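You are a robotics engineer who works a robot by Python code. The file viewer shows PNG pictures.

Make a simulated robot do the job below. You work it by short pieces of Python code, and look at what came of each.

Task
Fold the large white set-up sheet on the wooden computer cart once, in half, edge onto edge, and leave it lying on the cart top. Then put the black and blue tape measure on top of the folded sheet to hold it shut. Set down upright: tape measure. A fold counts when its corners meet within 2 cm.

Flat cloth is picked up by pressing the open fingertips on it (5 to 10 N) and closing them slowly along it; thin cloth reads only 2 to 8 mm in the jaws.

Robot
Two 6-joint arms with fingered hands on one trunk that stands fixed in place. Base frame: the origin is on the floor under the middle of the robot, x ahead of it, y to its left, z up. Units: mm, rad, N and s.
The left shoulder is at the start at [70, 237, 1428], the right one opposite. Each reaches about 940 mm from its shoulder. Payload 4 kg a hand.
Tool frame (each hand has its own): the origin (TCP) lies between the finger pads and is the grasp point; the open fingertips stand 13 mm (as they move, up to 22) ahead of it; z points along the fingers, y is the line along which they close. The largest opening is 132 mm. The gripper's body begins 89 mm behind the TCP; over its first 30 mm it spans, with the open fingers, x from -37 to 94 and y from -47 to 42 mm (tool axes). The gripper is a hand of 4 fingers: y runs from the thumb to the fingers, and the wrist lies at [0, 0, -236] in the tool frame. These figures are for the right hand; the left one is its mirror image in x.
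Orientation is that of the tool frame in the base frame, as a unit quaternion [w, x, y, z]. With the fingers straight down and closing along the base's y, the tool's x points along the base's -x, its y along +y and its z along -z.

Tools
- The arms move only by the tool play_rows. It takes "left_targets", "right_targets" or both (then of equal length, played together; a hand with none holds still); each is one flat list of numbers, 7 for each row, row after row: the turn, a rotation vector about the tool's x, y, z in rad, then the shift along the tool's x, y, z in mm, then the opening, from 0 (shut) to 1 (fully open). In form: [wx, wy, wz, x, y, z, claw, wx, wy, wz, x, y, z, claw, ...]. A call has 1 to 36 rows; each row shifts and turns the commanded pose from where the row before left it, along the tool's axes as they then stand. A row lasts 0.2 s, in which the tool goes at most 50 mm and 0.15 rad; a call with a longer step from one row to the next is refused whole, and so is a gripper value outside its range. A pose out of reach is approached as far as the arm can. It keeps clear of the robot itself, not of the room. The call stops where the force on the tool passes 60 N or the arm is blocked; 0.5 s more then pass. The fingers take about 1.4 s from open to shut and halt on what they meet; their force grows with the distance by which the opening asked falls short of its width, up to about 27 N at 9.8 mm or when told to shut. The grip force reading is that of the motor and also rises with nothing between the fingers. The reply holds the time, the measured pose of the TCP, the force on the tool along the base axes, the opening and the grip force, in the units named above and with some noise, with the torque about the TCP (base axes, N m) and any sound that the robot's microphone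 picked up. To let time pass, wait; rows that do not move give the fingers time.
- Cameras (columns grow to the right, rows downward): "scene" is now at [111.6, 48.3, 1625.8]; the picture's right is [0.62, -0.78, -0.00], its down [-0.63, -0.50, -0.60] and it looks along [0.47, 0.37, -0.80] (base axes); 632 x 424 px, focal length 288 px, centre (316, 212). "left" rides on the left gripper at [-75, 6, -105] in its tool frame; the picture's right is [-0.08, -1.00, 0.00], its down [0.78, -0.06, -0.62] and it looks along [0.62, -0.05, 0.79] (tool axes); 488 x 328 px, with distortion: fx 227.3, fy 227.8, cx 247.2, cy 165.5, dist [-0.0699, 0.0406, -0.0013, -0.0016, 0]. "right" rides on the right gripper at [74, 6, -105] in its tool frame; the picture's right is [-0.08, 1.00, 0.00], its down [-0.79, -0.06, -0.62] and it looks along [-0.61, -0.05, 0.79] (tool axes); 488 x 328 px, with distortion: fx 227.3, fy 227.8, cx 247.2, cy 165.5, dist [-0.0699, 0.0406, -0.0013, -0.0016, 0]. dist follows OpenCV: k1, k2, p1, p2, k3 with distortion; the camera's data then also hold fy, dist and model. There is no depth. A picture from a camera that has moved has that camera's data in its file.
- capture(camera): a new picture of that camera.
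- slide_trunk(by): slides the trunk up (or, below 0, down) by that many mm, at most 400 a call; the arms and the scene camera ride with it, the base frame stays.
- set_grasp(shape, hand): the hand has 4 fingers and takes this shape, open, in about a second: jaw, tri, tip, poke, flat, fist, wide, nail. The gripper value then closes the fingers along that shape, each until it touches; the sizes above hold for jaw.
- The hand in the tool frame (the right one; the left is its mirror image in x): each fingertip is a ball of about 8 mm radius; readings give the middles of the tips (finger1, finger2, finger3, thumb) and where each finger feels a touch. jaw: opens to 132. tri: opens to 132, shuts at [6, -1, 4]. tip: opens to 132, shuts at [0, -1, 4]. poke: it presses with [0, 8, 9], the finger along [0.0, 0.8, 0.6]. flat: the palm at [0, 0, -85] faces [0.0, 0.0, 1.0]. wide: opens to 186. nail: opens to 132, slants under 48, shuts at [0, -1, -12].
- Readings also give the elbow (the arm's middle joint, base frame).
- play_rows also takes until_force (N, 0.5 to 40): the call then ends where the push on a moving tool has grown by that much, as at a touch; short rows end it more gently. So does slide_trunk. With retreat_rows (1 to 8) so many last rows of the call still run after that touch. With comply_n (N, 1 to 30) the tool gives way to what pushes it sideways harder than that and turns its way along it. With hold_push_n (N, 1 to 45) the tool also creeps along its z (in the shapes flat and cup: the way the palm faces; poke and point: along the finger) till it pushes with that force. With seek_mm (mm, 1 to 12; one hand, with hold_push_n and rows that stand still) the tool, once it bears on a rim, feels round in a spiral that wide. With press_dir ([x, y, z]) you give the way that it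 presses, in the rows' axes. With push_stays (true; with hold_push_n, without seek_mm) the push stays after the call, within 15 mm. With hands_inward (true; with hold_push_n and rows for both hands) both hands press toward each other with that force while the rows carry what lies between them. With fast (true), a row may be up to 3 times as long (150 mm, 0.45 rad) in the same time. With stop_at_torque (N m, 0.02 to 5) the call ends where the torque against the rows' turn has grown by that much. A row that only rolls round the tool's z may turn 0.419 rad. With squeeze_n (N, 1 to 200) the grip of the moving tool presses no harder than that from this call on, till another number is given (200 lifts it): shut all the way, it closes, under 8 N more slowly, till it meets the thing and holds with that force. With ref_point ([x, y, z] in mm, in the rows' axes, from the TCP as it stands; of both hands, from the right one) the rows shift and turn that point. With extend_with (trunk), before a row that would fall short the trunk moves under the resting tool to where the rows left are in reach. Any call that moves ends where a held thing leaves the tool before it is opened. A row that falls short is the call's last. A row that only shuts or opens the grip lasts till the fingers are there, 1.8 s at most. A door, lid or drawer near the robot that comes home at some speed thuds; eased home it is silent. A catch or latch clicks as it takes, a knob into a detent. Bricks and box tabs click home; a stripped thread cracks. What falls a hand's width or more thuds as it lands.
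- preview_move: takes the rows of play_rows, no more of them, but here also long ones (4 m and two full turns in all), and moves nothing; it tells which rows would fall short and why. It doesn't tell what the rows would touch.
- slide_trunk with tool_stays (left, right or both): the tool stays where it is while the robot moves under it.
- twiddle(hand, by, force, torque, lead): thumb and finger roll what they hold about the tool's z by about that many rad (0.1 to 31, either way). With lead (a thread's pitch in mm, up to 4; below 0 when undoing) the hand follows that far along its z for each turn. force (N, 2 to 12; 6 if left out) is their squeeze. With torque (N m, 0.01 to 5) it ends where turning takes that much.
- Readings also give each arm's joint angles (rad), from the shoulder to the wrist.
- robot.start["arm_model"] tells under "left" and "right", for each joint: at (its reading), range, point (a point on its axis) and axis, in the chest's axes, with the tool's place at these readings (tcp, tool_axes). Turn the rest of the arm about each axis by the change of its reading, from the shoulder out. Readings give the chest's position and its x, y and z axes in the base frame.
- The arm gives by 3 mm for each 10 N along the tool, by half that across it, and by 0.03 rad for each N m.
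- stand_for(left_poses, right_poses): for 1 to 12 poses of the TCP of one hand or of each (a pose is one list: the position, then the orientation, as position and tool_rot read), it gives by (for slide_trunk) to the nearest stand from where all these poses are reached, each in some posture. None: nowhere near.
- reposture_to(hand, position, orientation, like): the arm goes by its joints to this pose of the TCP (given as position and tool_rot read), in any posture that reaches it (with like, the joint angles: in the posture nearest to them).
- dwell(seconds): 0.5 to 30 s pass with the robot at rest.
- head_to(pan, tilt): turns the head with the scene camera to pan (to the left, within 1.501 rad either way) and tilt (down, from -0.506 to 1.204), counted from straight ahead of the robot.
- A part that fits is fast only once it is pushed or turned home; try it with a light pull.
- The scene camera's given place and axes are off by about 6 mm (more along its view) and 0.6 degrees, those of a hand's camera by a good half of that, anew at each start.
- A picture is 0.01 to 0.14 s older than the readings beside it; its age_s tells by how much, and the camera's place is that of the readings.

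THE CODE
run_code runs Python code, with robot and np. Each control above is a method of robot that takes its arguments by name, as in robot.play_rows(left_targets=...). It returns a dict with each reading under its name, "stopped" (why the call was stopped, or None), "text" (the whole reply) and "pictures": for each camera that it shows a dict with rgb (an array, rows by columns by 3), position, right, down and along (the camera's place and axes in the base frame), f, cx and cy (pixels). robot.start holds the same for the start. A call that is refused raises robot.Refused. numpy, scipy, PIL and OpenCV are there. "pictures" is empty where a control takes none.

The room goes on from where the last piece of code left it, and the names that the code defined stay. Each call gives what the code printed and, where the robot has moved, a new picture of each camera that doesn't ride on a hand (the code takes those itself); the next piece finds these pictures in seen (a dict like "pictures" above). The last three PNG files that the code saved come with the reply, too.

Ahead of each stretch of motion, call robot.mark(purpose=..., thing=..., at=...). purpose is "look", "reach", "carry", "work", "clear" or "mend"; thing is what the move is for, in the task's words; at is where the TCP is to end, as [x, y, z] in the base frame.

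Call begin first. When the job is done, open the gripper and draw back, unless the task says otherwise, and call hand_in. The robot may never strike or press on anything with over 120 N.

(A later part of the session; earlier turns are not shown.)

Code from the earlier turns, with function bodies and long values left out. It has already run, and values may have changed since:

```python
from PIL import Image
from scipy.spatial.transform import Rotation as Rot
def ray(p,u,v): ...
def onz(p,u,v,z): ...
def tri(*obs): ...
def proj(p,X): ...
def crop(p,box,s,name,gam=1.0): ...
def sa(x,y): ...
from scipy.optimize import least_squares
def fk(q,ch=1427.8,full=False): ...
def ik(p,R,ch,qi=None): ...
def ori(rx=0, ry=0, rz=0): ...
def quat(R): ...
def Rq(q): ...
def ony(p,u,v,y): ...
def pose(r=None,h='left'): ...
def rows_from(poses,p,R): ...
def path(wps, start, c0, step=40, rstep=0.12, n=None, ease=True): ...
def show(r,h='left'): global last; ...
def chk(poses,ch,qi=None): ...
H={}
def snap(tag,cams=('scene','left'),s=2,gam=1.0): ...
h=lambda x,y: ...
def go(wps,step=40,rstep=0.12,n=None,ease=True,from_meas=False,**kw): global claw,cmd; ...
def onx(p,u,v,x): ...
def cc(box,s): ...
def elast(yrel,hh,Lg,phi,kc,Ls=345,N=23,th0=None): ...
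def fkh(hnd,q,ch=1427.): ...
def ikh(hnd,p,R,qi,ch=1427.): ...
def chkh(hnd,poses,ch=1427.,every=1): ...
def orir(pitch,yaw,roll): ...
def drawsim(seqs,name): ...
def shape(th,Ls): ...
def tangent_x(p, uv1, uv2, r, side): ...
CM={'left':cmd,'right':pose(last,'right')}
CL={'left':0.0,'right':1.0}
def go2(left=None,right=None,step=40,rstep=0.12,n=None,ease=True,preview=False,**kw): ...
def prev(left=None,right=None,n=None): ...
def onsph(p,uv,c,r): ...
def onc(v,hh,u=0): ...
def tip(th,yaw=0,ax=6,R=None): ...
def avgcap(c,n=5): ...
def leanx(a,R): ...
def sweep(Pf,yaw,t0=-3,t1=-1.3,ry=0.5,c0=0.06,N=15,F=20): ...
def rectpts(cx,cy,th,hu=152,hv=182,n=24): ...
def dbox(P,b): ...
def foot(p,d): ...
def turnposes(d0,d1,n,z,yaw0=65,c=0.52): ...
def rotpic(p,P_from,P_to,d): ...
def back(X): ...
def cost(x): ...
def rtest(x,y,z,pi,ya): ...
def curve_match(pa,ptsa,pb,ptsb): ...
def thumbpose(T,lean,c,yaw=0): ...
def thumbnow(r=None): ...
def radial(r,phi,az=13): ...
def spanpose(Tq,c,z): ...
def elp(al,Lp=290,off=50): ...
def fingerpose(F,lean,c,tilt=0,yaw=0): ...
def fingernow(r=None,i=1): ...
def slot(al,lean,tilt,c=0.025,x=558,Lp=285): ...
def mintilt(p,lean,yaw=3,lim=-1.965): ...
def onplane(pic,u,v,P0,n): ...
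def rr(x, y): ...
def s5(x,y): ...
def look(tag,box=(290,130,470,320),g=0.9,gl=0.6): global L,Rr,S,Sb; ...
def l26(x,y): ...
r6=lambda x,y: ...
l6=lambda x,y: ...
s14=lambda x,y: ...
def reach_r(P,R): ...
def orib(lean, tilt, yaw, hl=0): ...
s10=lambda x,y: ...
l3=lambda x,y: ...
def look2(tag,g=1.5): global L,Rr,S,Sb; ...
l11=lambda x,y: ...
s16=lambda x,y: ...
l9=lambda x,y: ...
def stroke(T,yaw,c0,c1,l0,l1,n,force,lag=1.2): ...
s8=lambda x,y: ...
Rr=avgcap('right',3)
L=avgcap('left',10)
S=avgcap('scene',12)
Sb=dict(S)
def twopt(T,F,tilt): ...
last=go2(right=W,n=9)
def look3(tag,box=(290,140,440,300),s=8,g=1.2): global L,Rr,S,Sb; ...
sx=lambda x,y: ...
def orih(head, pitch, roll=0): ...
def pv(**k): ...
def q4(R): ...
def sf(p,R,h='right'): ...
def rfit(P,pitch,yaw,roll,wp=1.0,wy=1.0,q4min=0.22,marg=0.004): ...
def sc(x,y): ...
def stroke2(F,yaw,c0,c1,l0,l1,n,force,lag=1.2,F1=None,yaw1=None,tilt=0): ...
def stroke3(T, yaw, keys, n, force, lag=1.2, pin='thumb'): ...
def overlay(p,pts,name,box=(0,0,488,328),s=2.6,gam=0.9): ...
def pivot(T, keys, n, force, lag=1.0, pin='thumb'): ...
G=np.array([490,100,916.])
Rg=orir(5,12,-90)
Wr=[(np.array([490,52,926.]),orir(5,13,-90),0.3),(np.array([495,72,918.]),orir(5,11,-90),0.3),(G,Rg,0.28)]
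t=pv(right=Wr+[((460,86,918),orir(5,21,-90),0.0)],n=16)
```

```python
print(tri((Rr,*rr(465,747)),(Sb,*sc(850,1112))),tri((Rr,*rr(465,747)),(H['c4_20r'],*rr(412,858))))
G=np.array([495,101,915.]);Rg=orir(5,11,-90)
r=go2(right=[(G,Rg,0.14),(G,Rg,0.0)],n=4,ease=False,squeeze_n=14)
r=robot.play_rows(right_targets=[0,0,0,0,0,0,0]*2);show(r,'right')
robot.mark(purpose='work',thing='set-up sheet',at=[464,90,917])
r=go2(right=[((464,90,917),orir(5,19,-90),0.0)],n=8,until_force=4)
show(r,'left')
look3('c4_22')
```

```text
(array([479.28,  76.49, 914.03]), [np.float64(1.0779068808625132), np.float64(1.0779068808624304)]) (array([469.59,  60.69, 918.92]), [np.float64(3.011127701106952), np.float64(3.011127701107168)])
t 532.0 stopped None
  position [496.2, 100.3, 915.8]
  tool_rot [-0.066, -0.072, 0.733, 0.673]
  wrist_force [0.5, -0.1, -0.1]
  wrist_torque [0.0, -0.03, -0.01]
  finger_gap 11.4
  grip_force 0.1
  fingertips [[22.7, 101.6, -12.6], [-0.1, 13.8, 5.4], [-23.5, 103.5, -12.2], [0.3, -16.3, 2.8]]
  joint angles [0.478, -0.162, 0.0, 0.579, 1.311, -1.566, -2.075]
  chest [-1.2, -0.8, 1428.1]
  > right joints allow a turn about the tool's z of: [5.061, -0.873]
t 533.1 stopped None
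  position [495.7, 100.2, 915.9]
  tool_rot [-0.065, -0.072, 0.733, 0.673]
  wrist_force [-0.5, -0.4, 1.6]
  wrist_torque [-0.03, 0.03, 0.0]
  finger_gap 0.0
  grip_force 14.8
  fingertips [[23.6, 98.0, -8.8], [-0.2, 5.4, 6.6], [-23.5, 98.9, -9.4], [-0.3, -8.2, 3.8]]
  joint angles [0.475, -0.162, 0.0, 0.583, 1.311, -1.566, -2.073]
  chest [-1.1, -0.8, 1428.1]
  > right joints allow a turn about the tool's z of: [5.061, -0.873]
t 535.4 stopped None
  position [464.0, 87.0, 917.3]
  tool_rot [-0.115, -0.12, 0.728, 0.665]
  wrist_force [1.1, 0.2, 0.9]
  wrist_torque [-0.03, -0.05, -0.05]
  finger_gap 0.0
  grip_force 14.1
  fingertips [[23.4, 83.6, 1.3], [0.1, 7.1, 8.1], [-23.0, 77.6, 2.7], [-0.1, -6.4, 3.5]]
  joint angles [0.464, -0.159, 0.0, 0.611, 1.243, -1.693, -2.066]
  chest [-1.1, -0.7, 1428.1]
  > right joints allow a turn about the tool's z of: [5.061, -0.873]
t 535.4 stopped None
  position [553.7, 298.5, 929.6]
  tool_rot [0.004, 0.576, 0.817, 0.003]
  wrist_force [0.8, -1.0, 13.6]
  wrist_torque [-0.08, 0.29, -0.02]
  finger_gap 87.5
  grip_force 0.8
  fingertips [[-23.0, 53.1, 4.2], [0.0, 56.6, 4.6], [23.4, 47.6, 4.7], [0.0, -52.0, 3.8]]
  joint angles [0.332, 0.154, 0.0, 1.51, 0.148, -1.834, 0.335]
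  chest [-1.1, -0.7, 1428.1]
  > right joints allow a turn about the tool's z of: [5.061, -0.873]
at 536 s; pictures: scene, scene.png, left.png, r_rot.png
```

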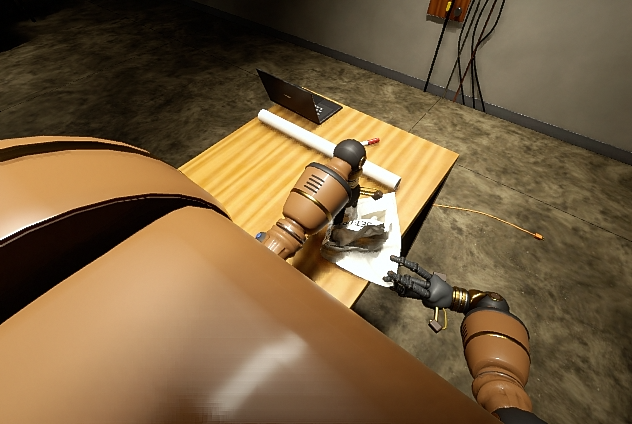

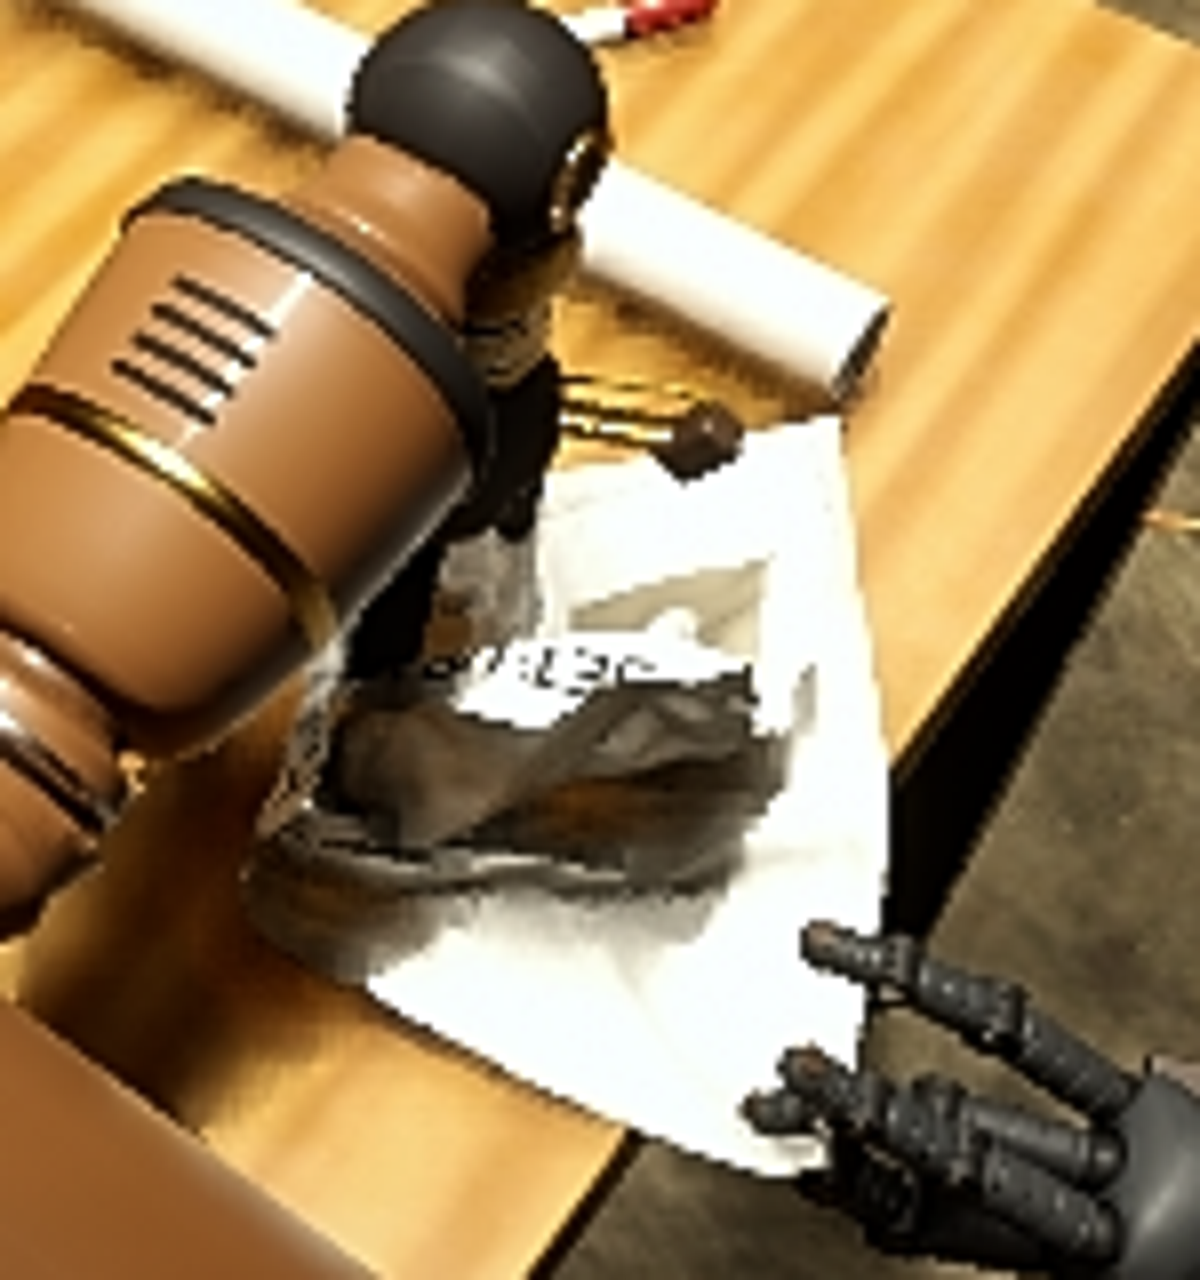

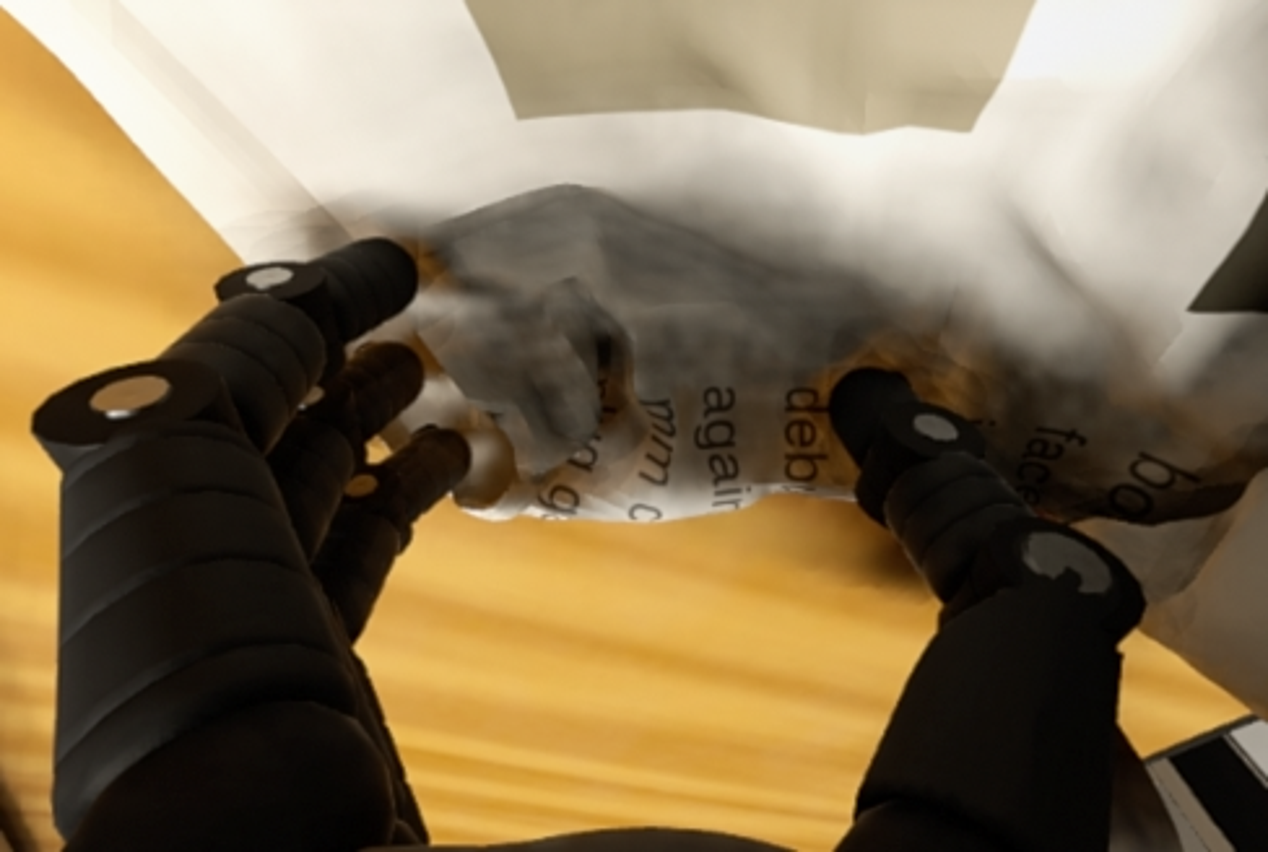

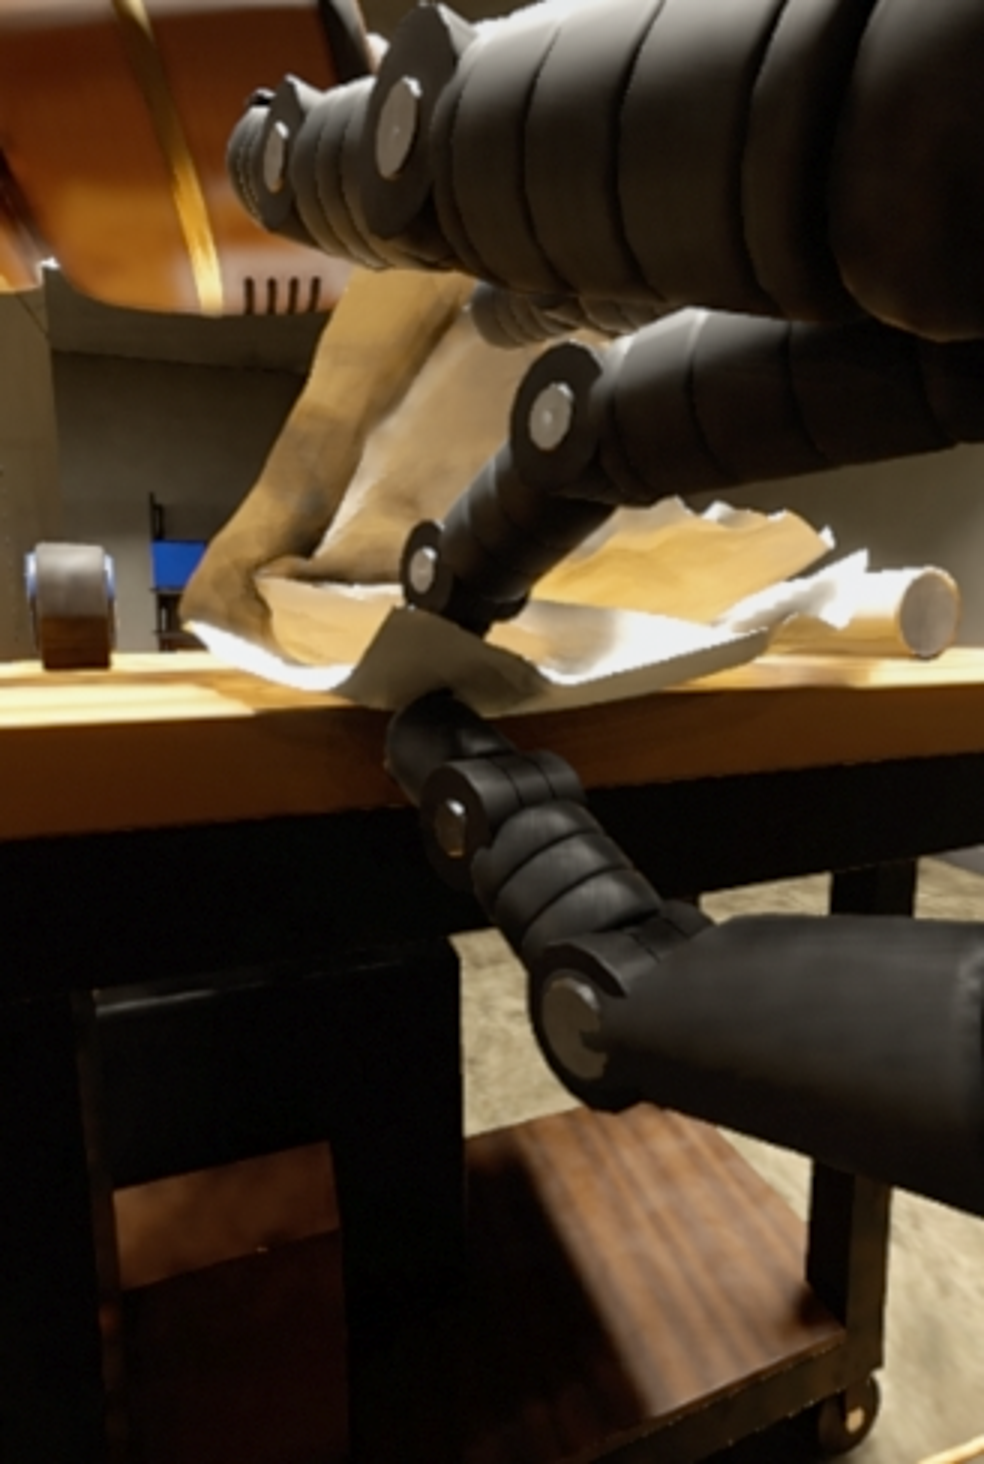

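```python
print('near edge top');curve_match(Sb,[sc(*p) for p in [(255,850),(290,825),(325,790),(345,745),(400,705),(440,712),(500,728),(540,728)]],Rr,[rr(*p) for p in [(185,622),(182,600),(215,540),(255,480),(310,370),(352,270),(400,180)]])
print('near edge bottom');curve_match(Sb,[sc(*p) for p in [(245,900),(275,945),(330,975),(400,1005),(500,1055),(620,1120)]],Rr,[rr(*p) for p in [(185,622),(215,655),(260,680),(300,692),(335,688),(385,620)]])
print('ridge');curve_match(Sb,[sc(*p) for p in [(320,825),(380,845),(440,865),(520,860)]],Rr,[rr(*p) for p in [(255,575),(300,583),(400,587),(530,600),(620,610),(700,622)]])
print('kink',tri((Rr,*rr(258,575)),(Sb,*sc(315,822))))
crop(S,(305,200,405,285),13,'scene.png',0.8)
a=(255*(Rr['rgb']/255.)**0.9).astype(np.uint8)
Image.fromarray(a).rotate(90,expand=True).crop((30,80,230,250)).resize((1400,1190),Image.BICUBIC).save('r_zoom.png')
```

```text
near edge top
[410. 270. 971.] 0.0 28
[419. 263. 984.] 0.4 37
[429. 257. 998.] 0.1 46
[ 438.  257. 1014.] 0.4 51
[ 449.  245. 1035.] 0.1 59
[ 452.  233. 1039.] 0.3 63
[ 456.  214. 1043.] 0.3 68
[ 459.  202. 1050.] 0.1 73
near edge bottom
[416. 278. 921.] 0.1 21
[402. 255. 937.] 0.0 3
[406. 235. 934.] 0.0 6
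[415. 212. 926.] 0.0 17
[421. 176. 924.] 0.0 23
[427. 133. 923.] 0.1 29
ridge
[439. 264. 956.] 0.1 10
[446. 245. 954.] 0.2 16
[454. 225. 952.] 0.5 20
[472. 206. 950.] 0.3 28
kink (array([431.42, 264.61, 960.67]), [np.float64(4.419584309684381), np.float64(4.419584309684258)])
at 536 s; pictures: scene.png, r_zoom.png
```

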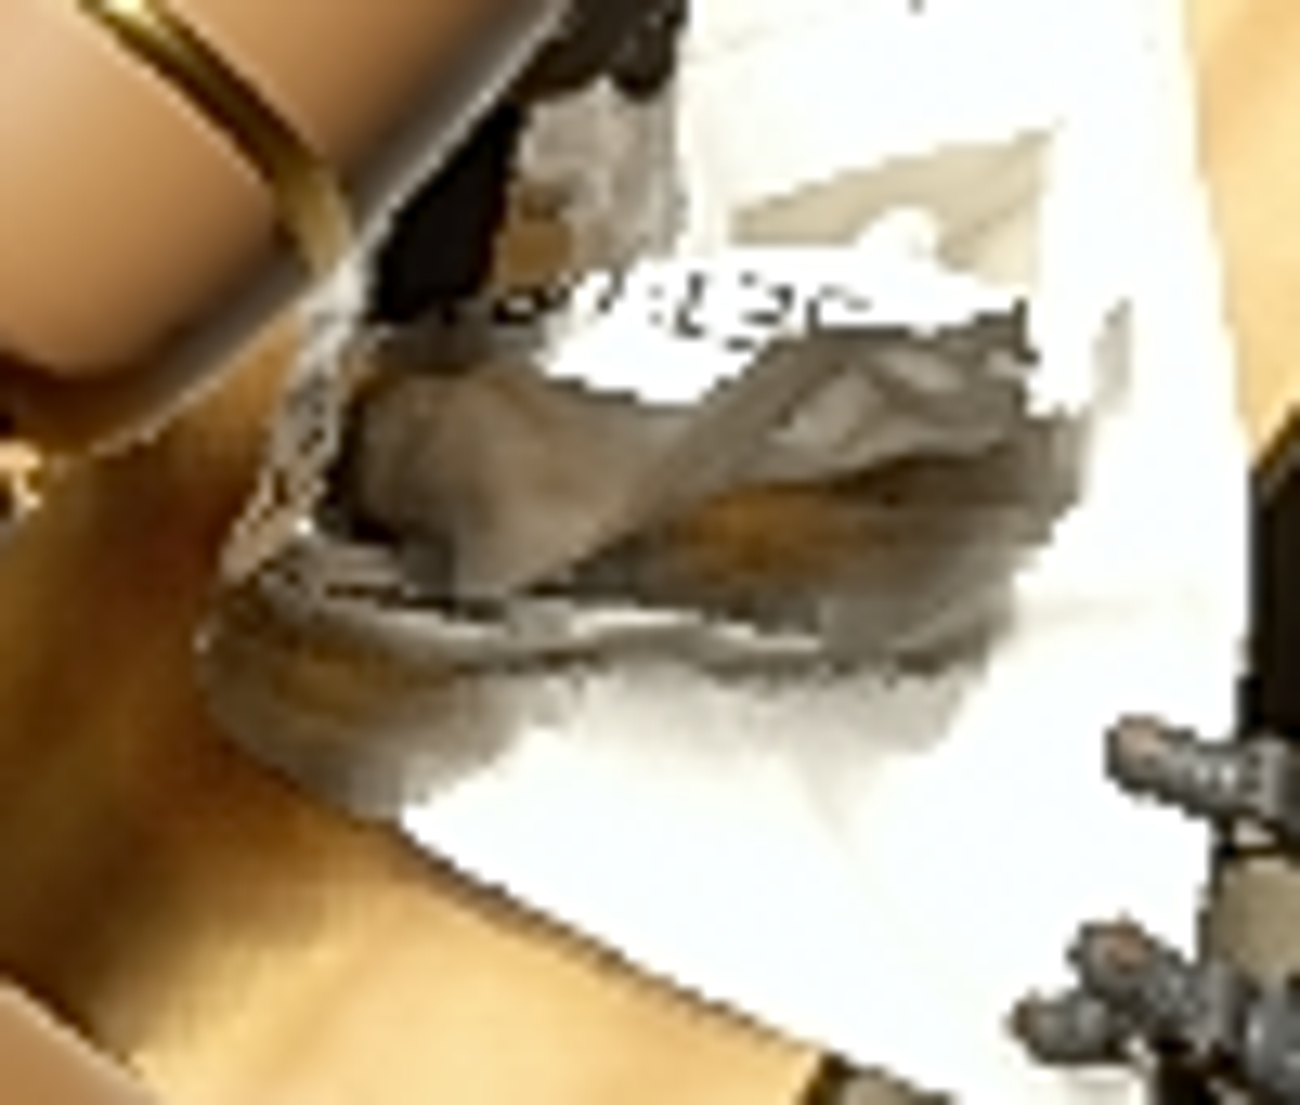

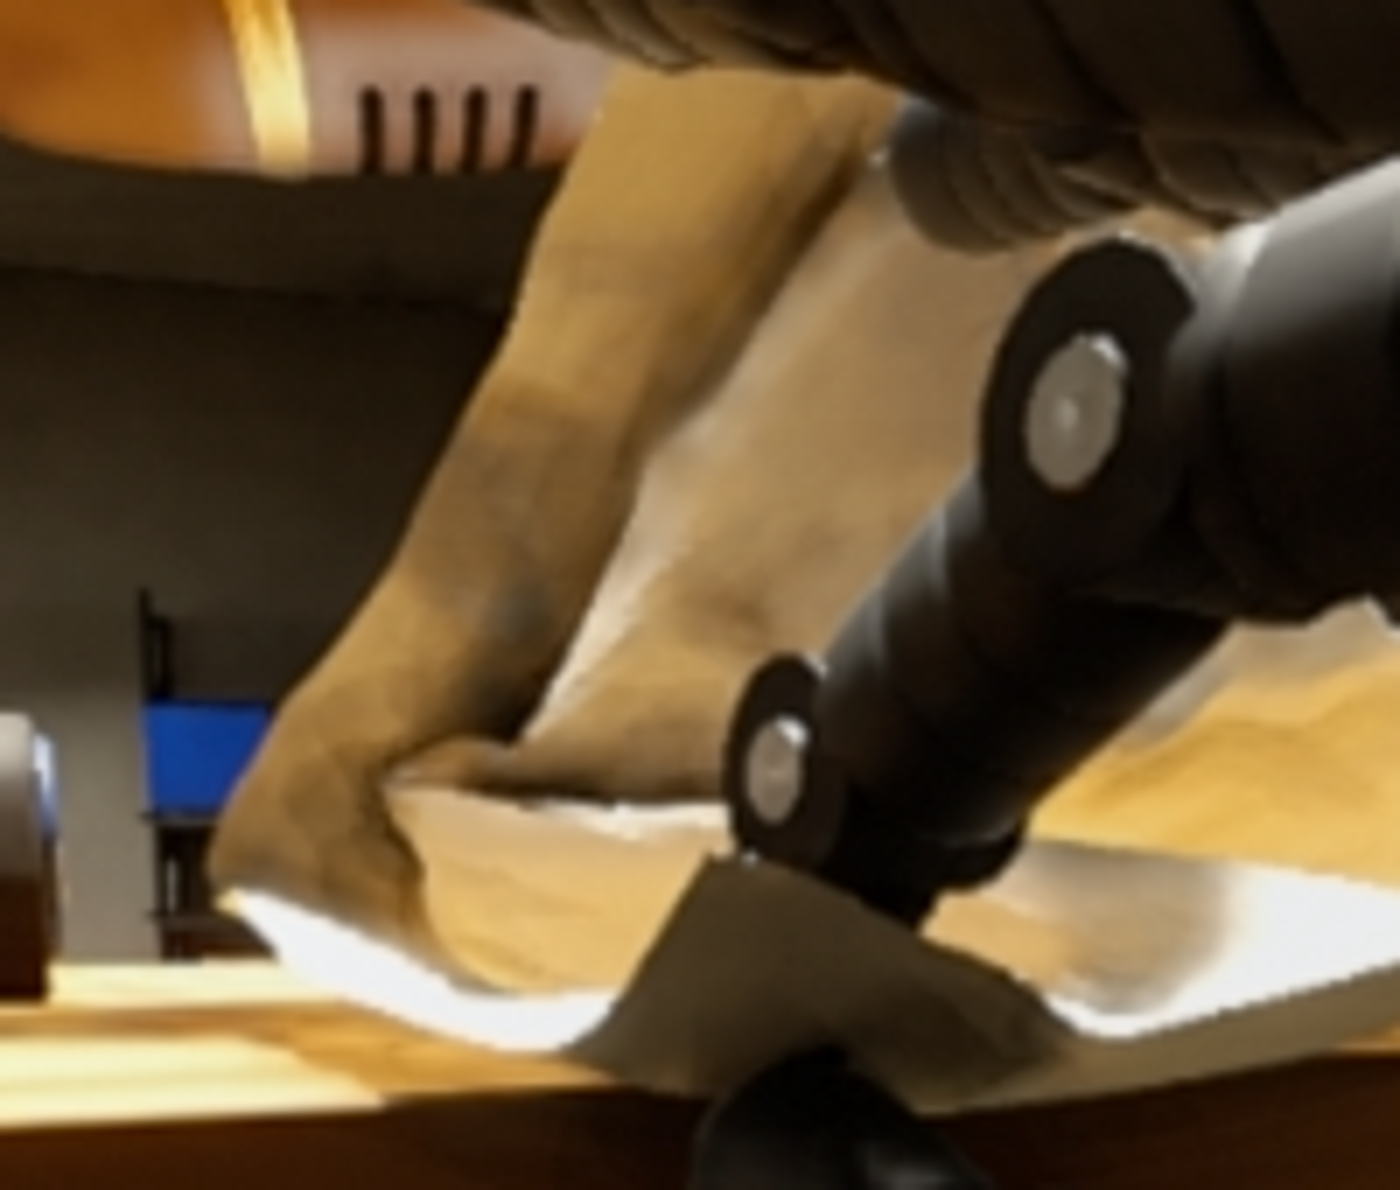

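```python
def twob(T,F,tau,fx=23.0):
    # thumb at T, finger with tool x=fx at F; tau: tilt about tool y (wrist toward tool +x side)
    T=np.array(T,float);F=np.array(F,float);d=F-T
    def mk(x): return ori(x[1],0,x[0])@Rot.from_euler('y',-tau,degrees=True).as_matrix()
    f=lambda x:mk(x)@np.array([fx,17.5+132*x[2],1.0])-d
    s=least_squares(f,[np.degrees(np.arctan2(d[1],d[0]))-90,0,0.4]);R=mk(s.x);c=float(s.x[2])
    return (T-R@np.array([0,-(9.5+66*c),4.0]),R,c)
land=twob((427,237,925),(489,284,926),25);end=twob((378,210,925),(489,284,926),25)
for w in (land,end):
    print(w[0].round(),w[1].round(2).T,round(w[2],2),[(w[0]+w[1]@np.array([x,8+66*w[2],5])).round() for x in (-23,0,23)],'cam',(w[0]+w[1]@np.array([-85,6,-105])).round(),ikh('left',w[0],w[1],[0.1,0.2,0,1.8,0.3,-1.8,0.4]))
for d in (580,600): print(d,[np.round(onz(Sb,*sc(600,688),z)) for z in (1060,1080,1100)])
hov=(land[0]+[-8,24,78],land[1],land[2])
CM['left']=pose(last,'left');CL['left']=0.68
Wl=[((552,304,985),ori(4,0,-70),0.66),((505,312,1035),ori(8,0,-68)@Rot.from_euler('y',-18,degrees=True).as_matrix(),0.55),hov]
print(pv(left=Wl,n=16))
```

```text
[461. 252. 934.] [[-0.28  0.87 -0.42]
 [ 0.92  0.37  0.15]
 [ 0.29 -0.34 -0.9 ]] 0.43 [array([502., 244., 945.]), array([495., 264., 936.]), array([489., 284., 926.])] cam [ 459.  217. 1065.] (array([-0.14,  0.39,  0.  ,  1.97,  0.69, -1.45,  0.52]), np.float64(1.988755233617307e-13))
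[437. 239. 934.] [[-0.35  0.84 -0.42]
 [ 0.9   0.42  0.09]
 [ 0.25 -0.35 -0.9 ]] 0.86 [array([505., 245., 945.]), array([497., 265., 936.]), array([489., 284., 926.])] cam [ 446.  207. 1066.] (array([-0.17,  0.37,  0.  ,  2.02,  0.68, -1.5 ,  0.6 ]), np.float64(1.9470926259810407e-13))
580 [array([ 476.,  193., 1060.]), array([ 463.,  188., 1080.]), array([ 450.,  183., 1100.])]
600 [array([ 476.,  193., 1060.]), array([ 463.,  188., 1080.]), array([ 450.,  183., 1100.])]
OK
at 536 s; pictures: scene
```

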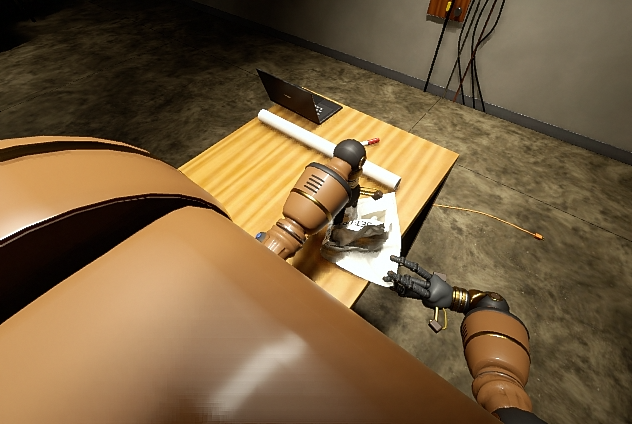

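```python
TAU=32
land=twob((427,237,925),(489,284,926),TAU)
hov=(land[0]+[-12,30,76],land[1],land[2])
Wl=[((552,304,985),ori(4,0,-70),0.66),((505,316,1032),ori(8,0,-68)@Rot.from_euler('y',-22,degrees=True).as_matrix(),0.55),hov]
t=pv(left=Wl,n=16);print(t)
if t=='OK':
    robot.mark(purpose='reach',thing='set-up sheet',at=[float(v) for v in land[0]])
    r=go2(left=Wl,n=13)
    look3('c4_23');print(thumbnow(),[fingernow(i=i).round() for i in range(3)],r['right_wrist_force'])
```

```text
OK
t 538.7 stopped None
  position [447.7, 282.5, 1004.5]
  tool_rot [0.279, 0.547, 0.786, -0.073]
  wrist_force [0.6, -0.1, -0.9]
  wrist_torque [-0.01, 0.0, 0.0]
  finger_gap 57.9
  grip_force 0.1
  fingertips [[-23.2, 36.1, 5.4], [-0.4, 37.2, 5.7], [22.8, 36.1, 5.6], [0.0, -38.6, 4.0]]
  joint angles [-0.248, 0.778, 0.0, 2.121, 1.038, -1.208, 0.703]
  chest [1.4, -0.7, 1425.9]
  > left joints allow a turn about the tool's z of: [3.665, -2.269]
[414.38 265.73 993.81] [array([ 488.,  275., 1019.]), array([ 483.,  294., 1007.]), array([477., 313., 995.])] [-0.4, 0.8, 0.9]
at 539 s; pictures: scene, scene.png, left.png, r_rot.png
```

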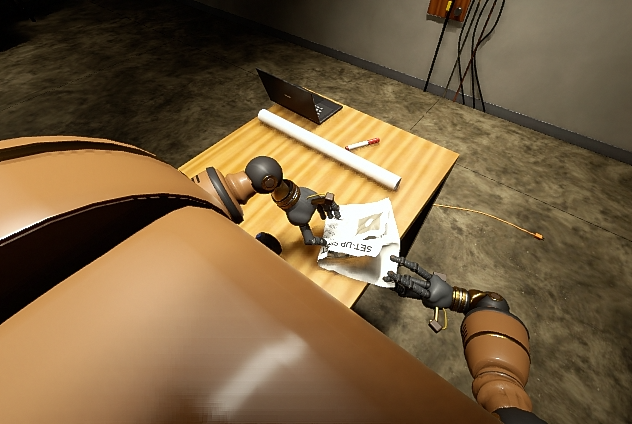

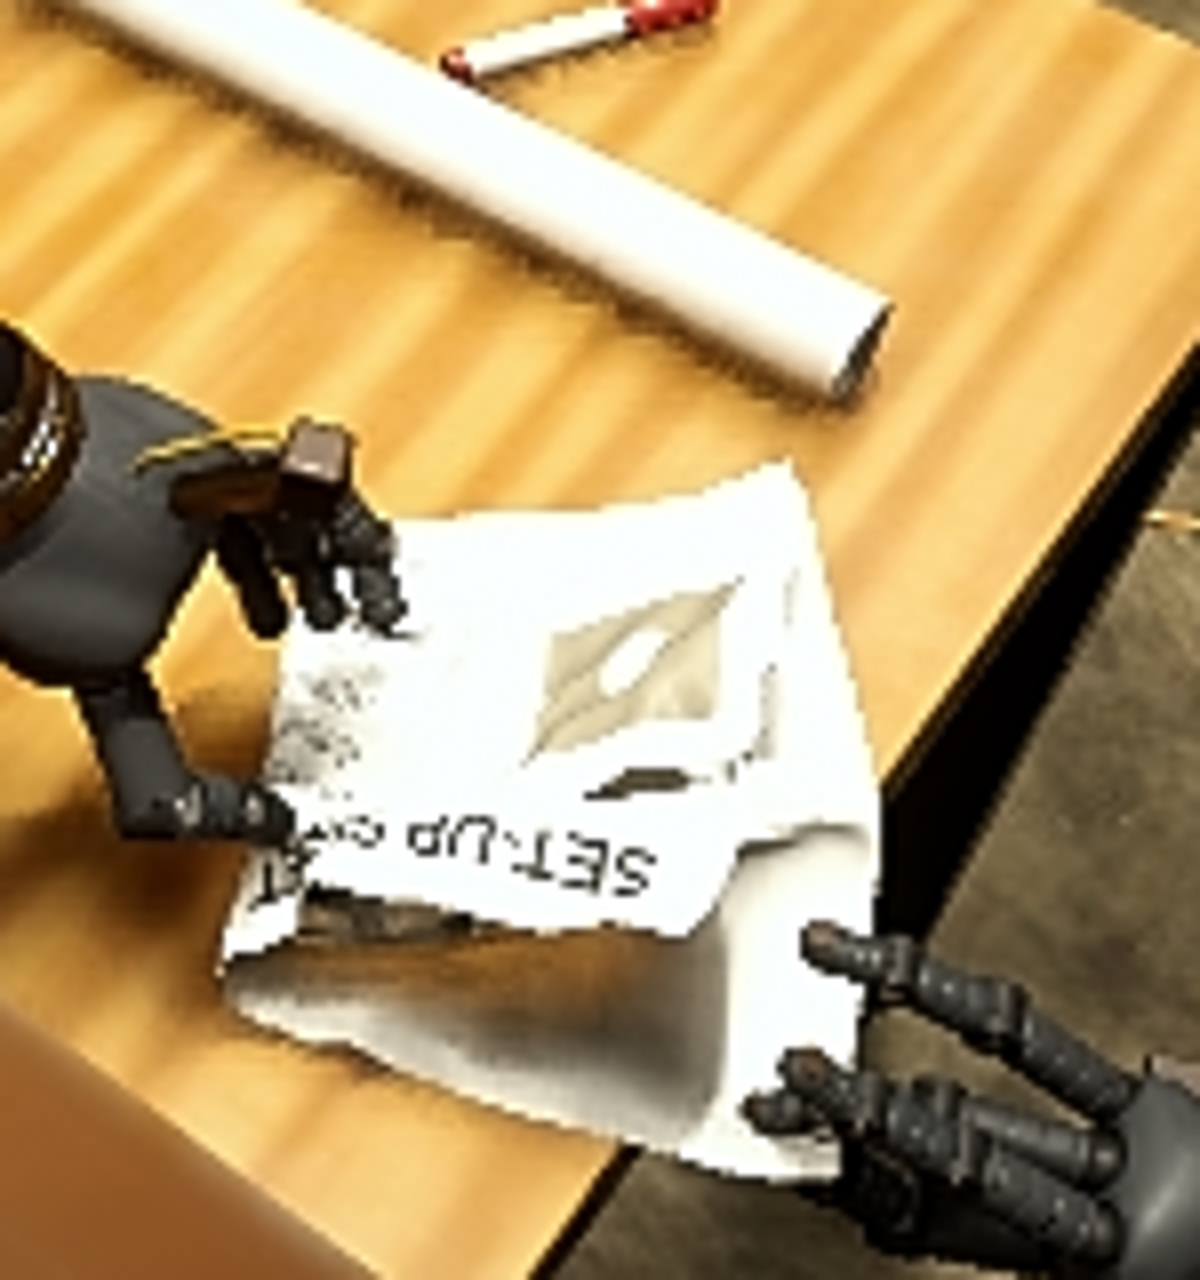

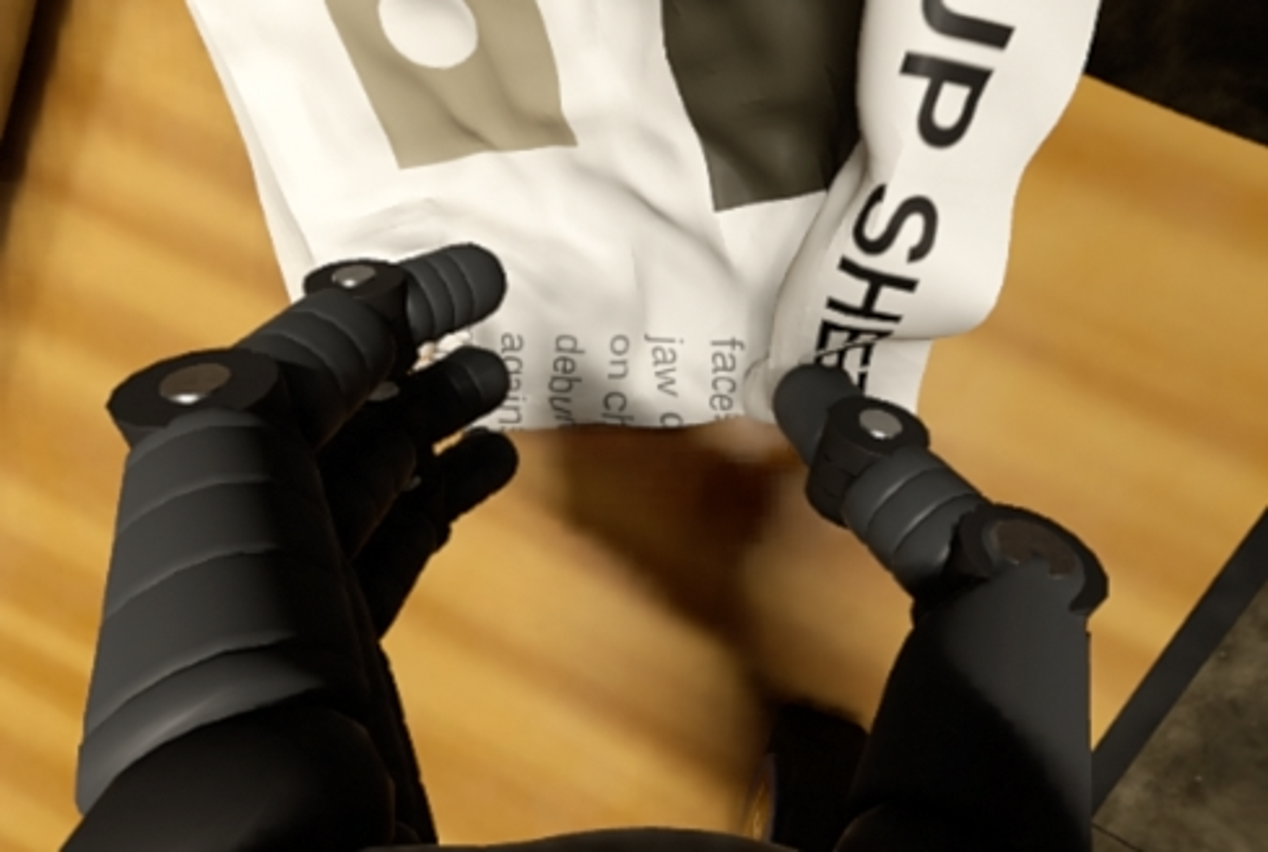

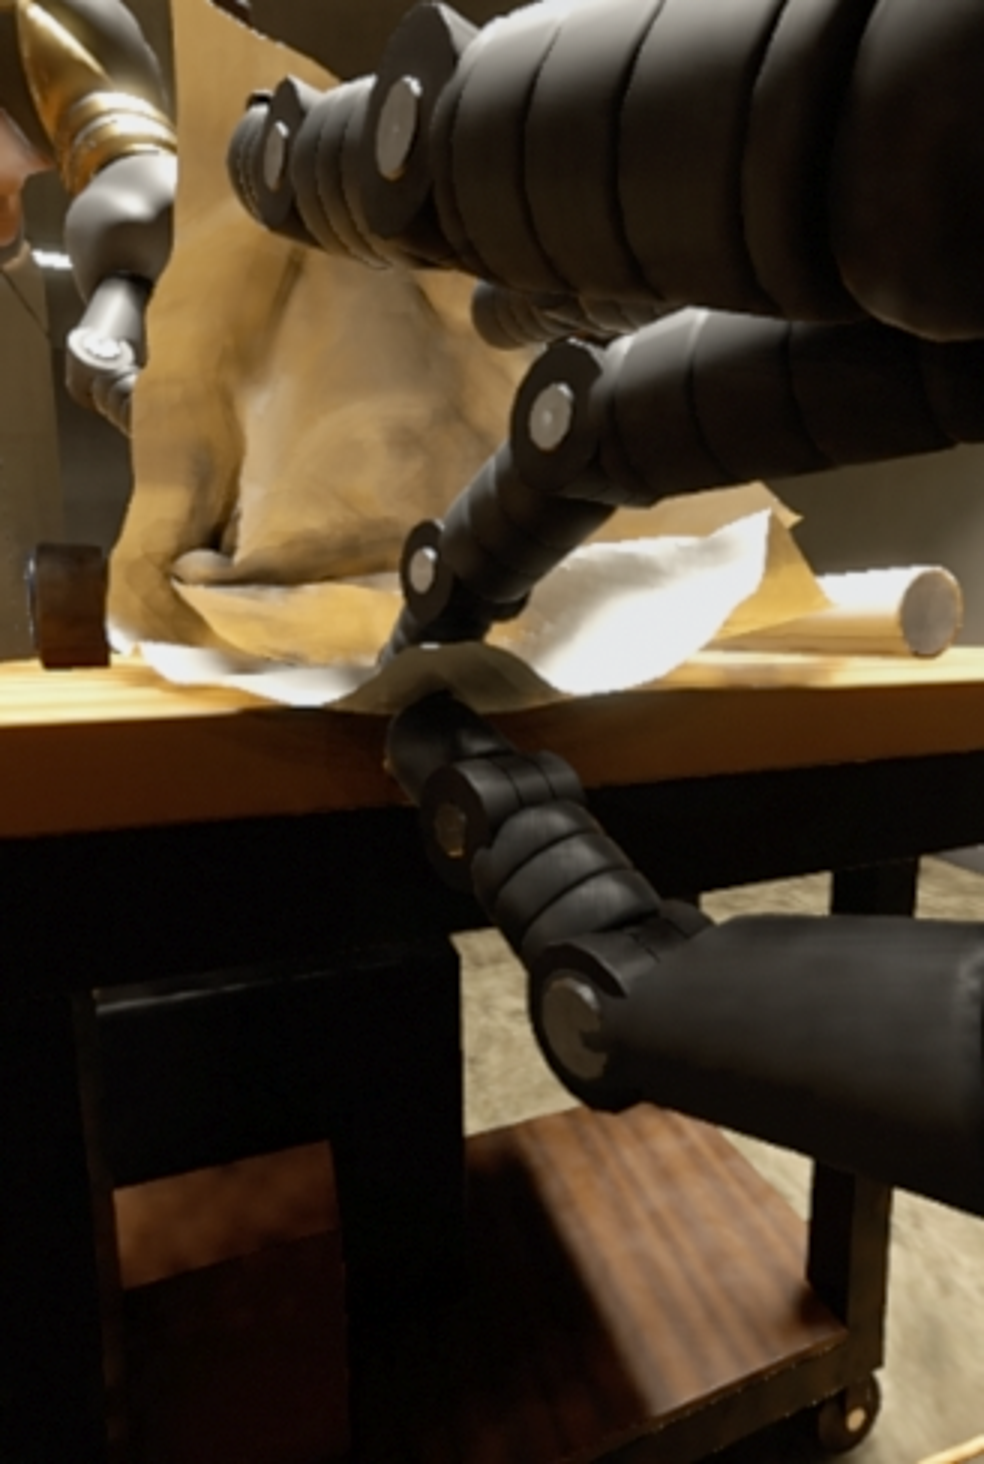

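```python
print('near edge top');curve_match(Sb,[sc(*p) for p in [(228,962),(260,952),(295,935),(305,888),(380,893),(470,915),(600,925)]],Rr,[rr(*p) for p in [(107,622),(110,560),(128,510),(133,400),(150,300),(173,250),(177,150),(173,0)]])
print('near edge bottom');curve_match(Sb,[sc(*p) for p in [(222,975),(235,1012),(290,1040),(345,1048),(420,1080),(520,1120),(620,1143)]],Rr,[rr(*p) for p in [(107,622),(112,650),(135,650),(160,675),(230,688),(300,706),(350,695)]])
print('ridge');curve_match(Sb,[sc(*p) for p in [(310,932),(400,938),(480,930)]],Rr,[rr(*p) for p in [(175,585),(250,585),(400,587),(530,570),(600,545)]])
for nm,a,b in [('tan nb',(577,146),(522,768)),('tan fb',(399,167),(549,633)),('P',(945,110),(425,835)),('S',(895,225),(365,830))]:
    print(nm,tri((L,*l26(*a)),(Sb,*sc(*b))))
for z in (925,935): print(z,[np.round(onz(L,*l26(*p),z)) for p in [(722,345),(662,345),(618,345),(566,345),(620,425),(745,400),(930,340),(918,410)]])
for z in (990,1010): print(z,[np.round(onz(L,*l26(*p),z)) for p in [(930,337),(990,315),(1012,220),(1075,90)]])
crop(S,(305,200,405,295),13,'scene.png',1.5)
```

```text
near edge top
[376. 255. 965.] 0.0 17
[382. 246. 974.] 0.1 25
[386. 237. 989.] 0.3 34
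[ 389.  236. 1015.] 0.3 44
[ 396.  214. 1028.] 0.2 54
[ 404.  188. 1033.] 0.1 65
[ 414.  152. 1053.] 0.2 93
near edge bottom
[390. 268. 918.] 0.2 46
[378. 253. 929.] 0.0 22
[377. 230. 939.] 0.0 0
[393. 218. 923.] 0.0 40
[399. 193. 922.] 0.0 46
[408. 159. 922.] 0.2 50
[422. 129. 921.] 0.1 61
ridge
[407. 245. 952.] 0.4 5
[424. 221. 951.] 0.4 14
[442. 202. 950.] 0.8 20
tan nb (array([509.49, 227.38, 943.76]), [np.float64(1.8812036415688937), np.float64(1.8812036415690994)])
tan fb (array([571.49, 256.39, 931.51]), [np.float64(1.41620574476964), np.float64(1.416205744769891)])
P (array([ 422.82,  214.68, 1025.38]), [np.float64(1.381681711675616), np.float64(1.381681711675638)])
S (array([ 419.1 ,  232.03, 1015.1 ]), [np.float64(2.6633884968192136), np.float64(2.6633884968191914)])
925 [array([443., 261., 925.]), array([461., 270., 925.]), array([475., 277., 925.]), array([492., 286., 925.]), array([462., 302., 925.]), array([427., 274., 925.]), array([382., 228., 925.]), array([374., 250., 925.])]
935 [array([442., 261., 935.]), array([460., 270., 935.]), array([473., 277., 935.]), array([489., 285., 935.]), array([460., 300., 935.]), array([427., 274., 935.]), array([385., 230., 935.]), array([377., 251., 935.])]
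990 [array([399., 240., 990.]), array([390., 230., 990.]), array([396., 210., 990.]), array([398., 181., 990.])]
1010 [array([ 404.,  244., 1010.]), array([ 396.,  235., 1010.]), array([ 401.,  218., 1010.]), array([ 403.,  194., 1010.])]
at 539 s; pictures: scene.png
```

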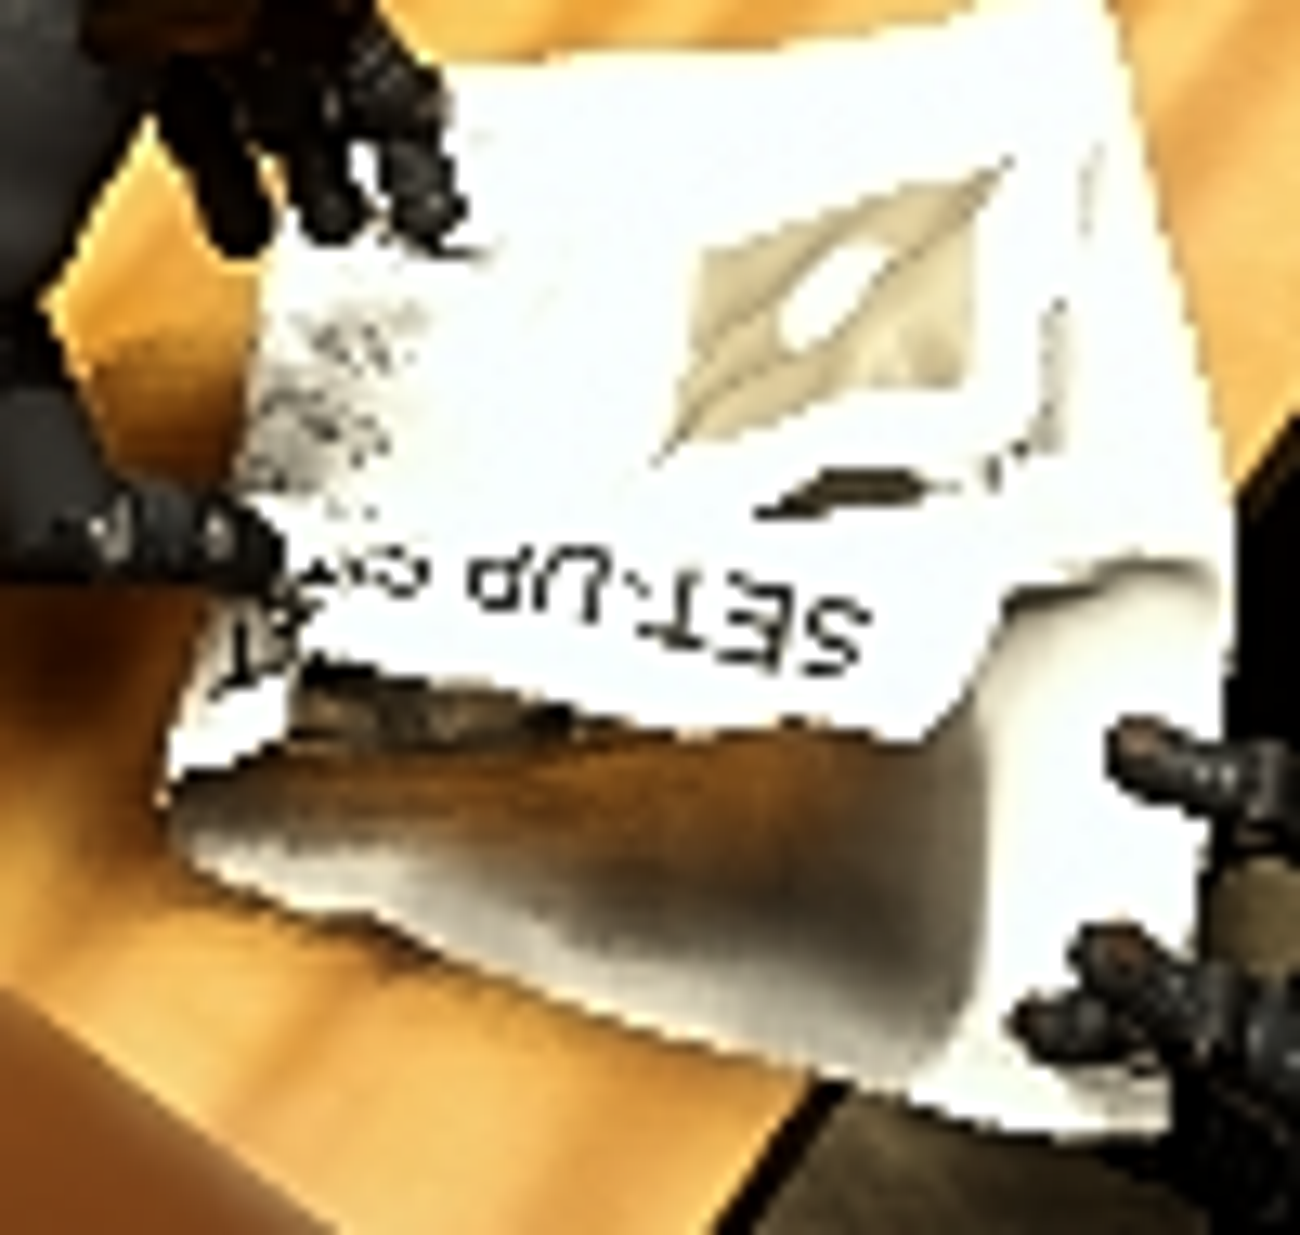

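```python
Fb=np.array([457,273,926.])
Wl=[twob((352,243,990),(468,300,985),TAU),twob((352,212,968),(460,281,955),TAU),twob((360,197,953),Fb+[0,0,8],TAU)]
print([round(w[2],2) for w in Wl])
CM['left']=pose(last,'left')
t=pv(left=Wl+[twob((405,221,925),Fb,TAU),twob((357,194,925),Fb,TAU)],n=20);print(t)
if t=='OK':
    r=go2(left=Wl,n=12)
    r=go2(left=[twob((360,197,940),Fb+[0,0,-6],TAU)],n=5,ease=False,until_force=7)
    CM['left']=pose(r,'left')
    look3('c4_24');print(thumbnow(),[fingernow(i=i).round() for i in range(3)],r['right_wrist_force'])
```

```text
[0.83, 0.83, 0.8]
OK
t 541.4 stopped None
  position [411.6, 231.2, 953.0]
  tool_rot [0.225, 0.481, 0.832, -0.16]
  wrist_force [-0.1, 0.6, -0.8]
  wrist_torque [0.03, 0.02, 0.0]
  finger_gap 106.4
  grip_force 0.0
  fingertips [[-22.5, 61.3, 5.1], [0.1, 60.6, 6.7], [22.6, 61.2, 4.5], [0.4, -61.9, 3.0]]
  joint angles [-0.243, 0.503, 0.0, 2.065, 0.934, -1.412, 0.764]
  chest [1.5, -0.7, 1425.9]
  > left joints allow a turn about the tool's z of: [3.665, -2.094]
t 543.5 stopped stopped in row 5 (left hand): the force on the tool changed by as much as was asked; the commanded pose now lies on the row's line, as far along as the tool got
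  position [412.7, 229.8, 944.8]
  tool_rot [0.226, 0.48, 0.832, -0.159]
  wrist_force [-0.7, -0.6, 2.7]
  wrist_torque [0.05, -0.12, 0.0]
  finger_gap 106.3
  grip_force 0.1
  fingertips [[-22.5, 61.3, 5.1], [0.1, 60.6, 6.7], [22.6, 61.2, 4.5], [-0.4, -63.2, 4.3]]
  joint angles [-0.244, 0.485, 0.0, 2.042, 0.922, -1.401, 0.742]
  chest [1.1, -0.8, 1425.8]
  > left_touch: [-, -, [27.8, 65.7, 12.7], -]
  > left joints allow a turn about the tool's z of: [3.665, -2.269]
  > stopped in row 5 (left hand): the force on the tool changed by as much as was asked; the commanded pose now lies on the row's line, as far along as the tool got
[358.76 196.59 944.38] [array([477., 241., 949.]), array([467., 256., 936.]), array([457., 274., 926.])] [-0.2, 0.5, 0.3]
at 544 s; pictures: scene, scene.png, left.png, r_rot.png
```

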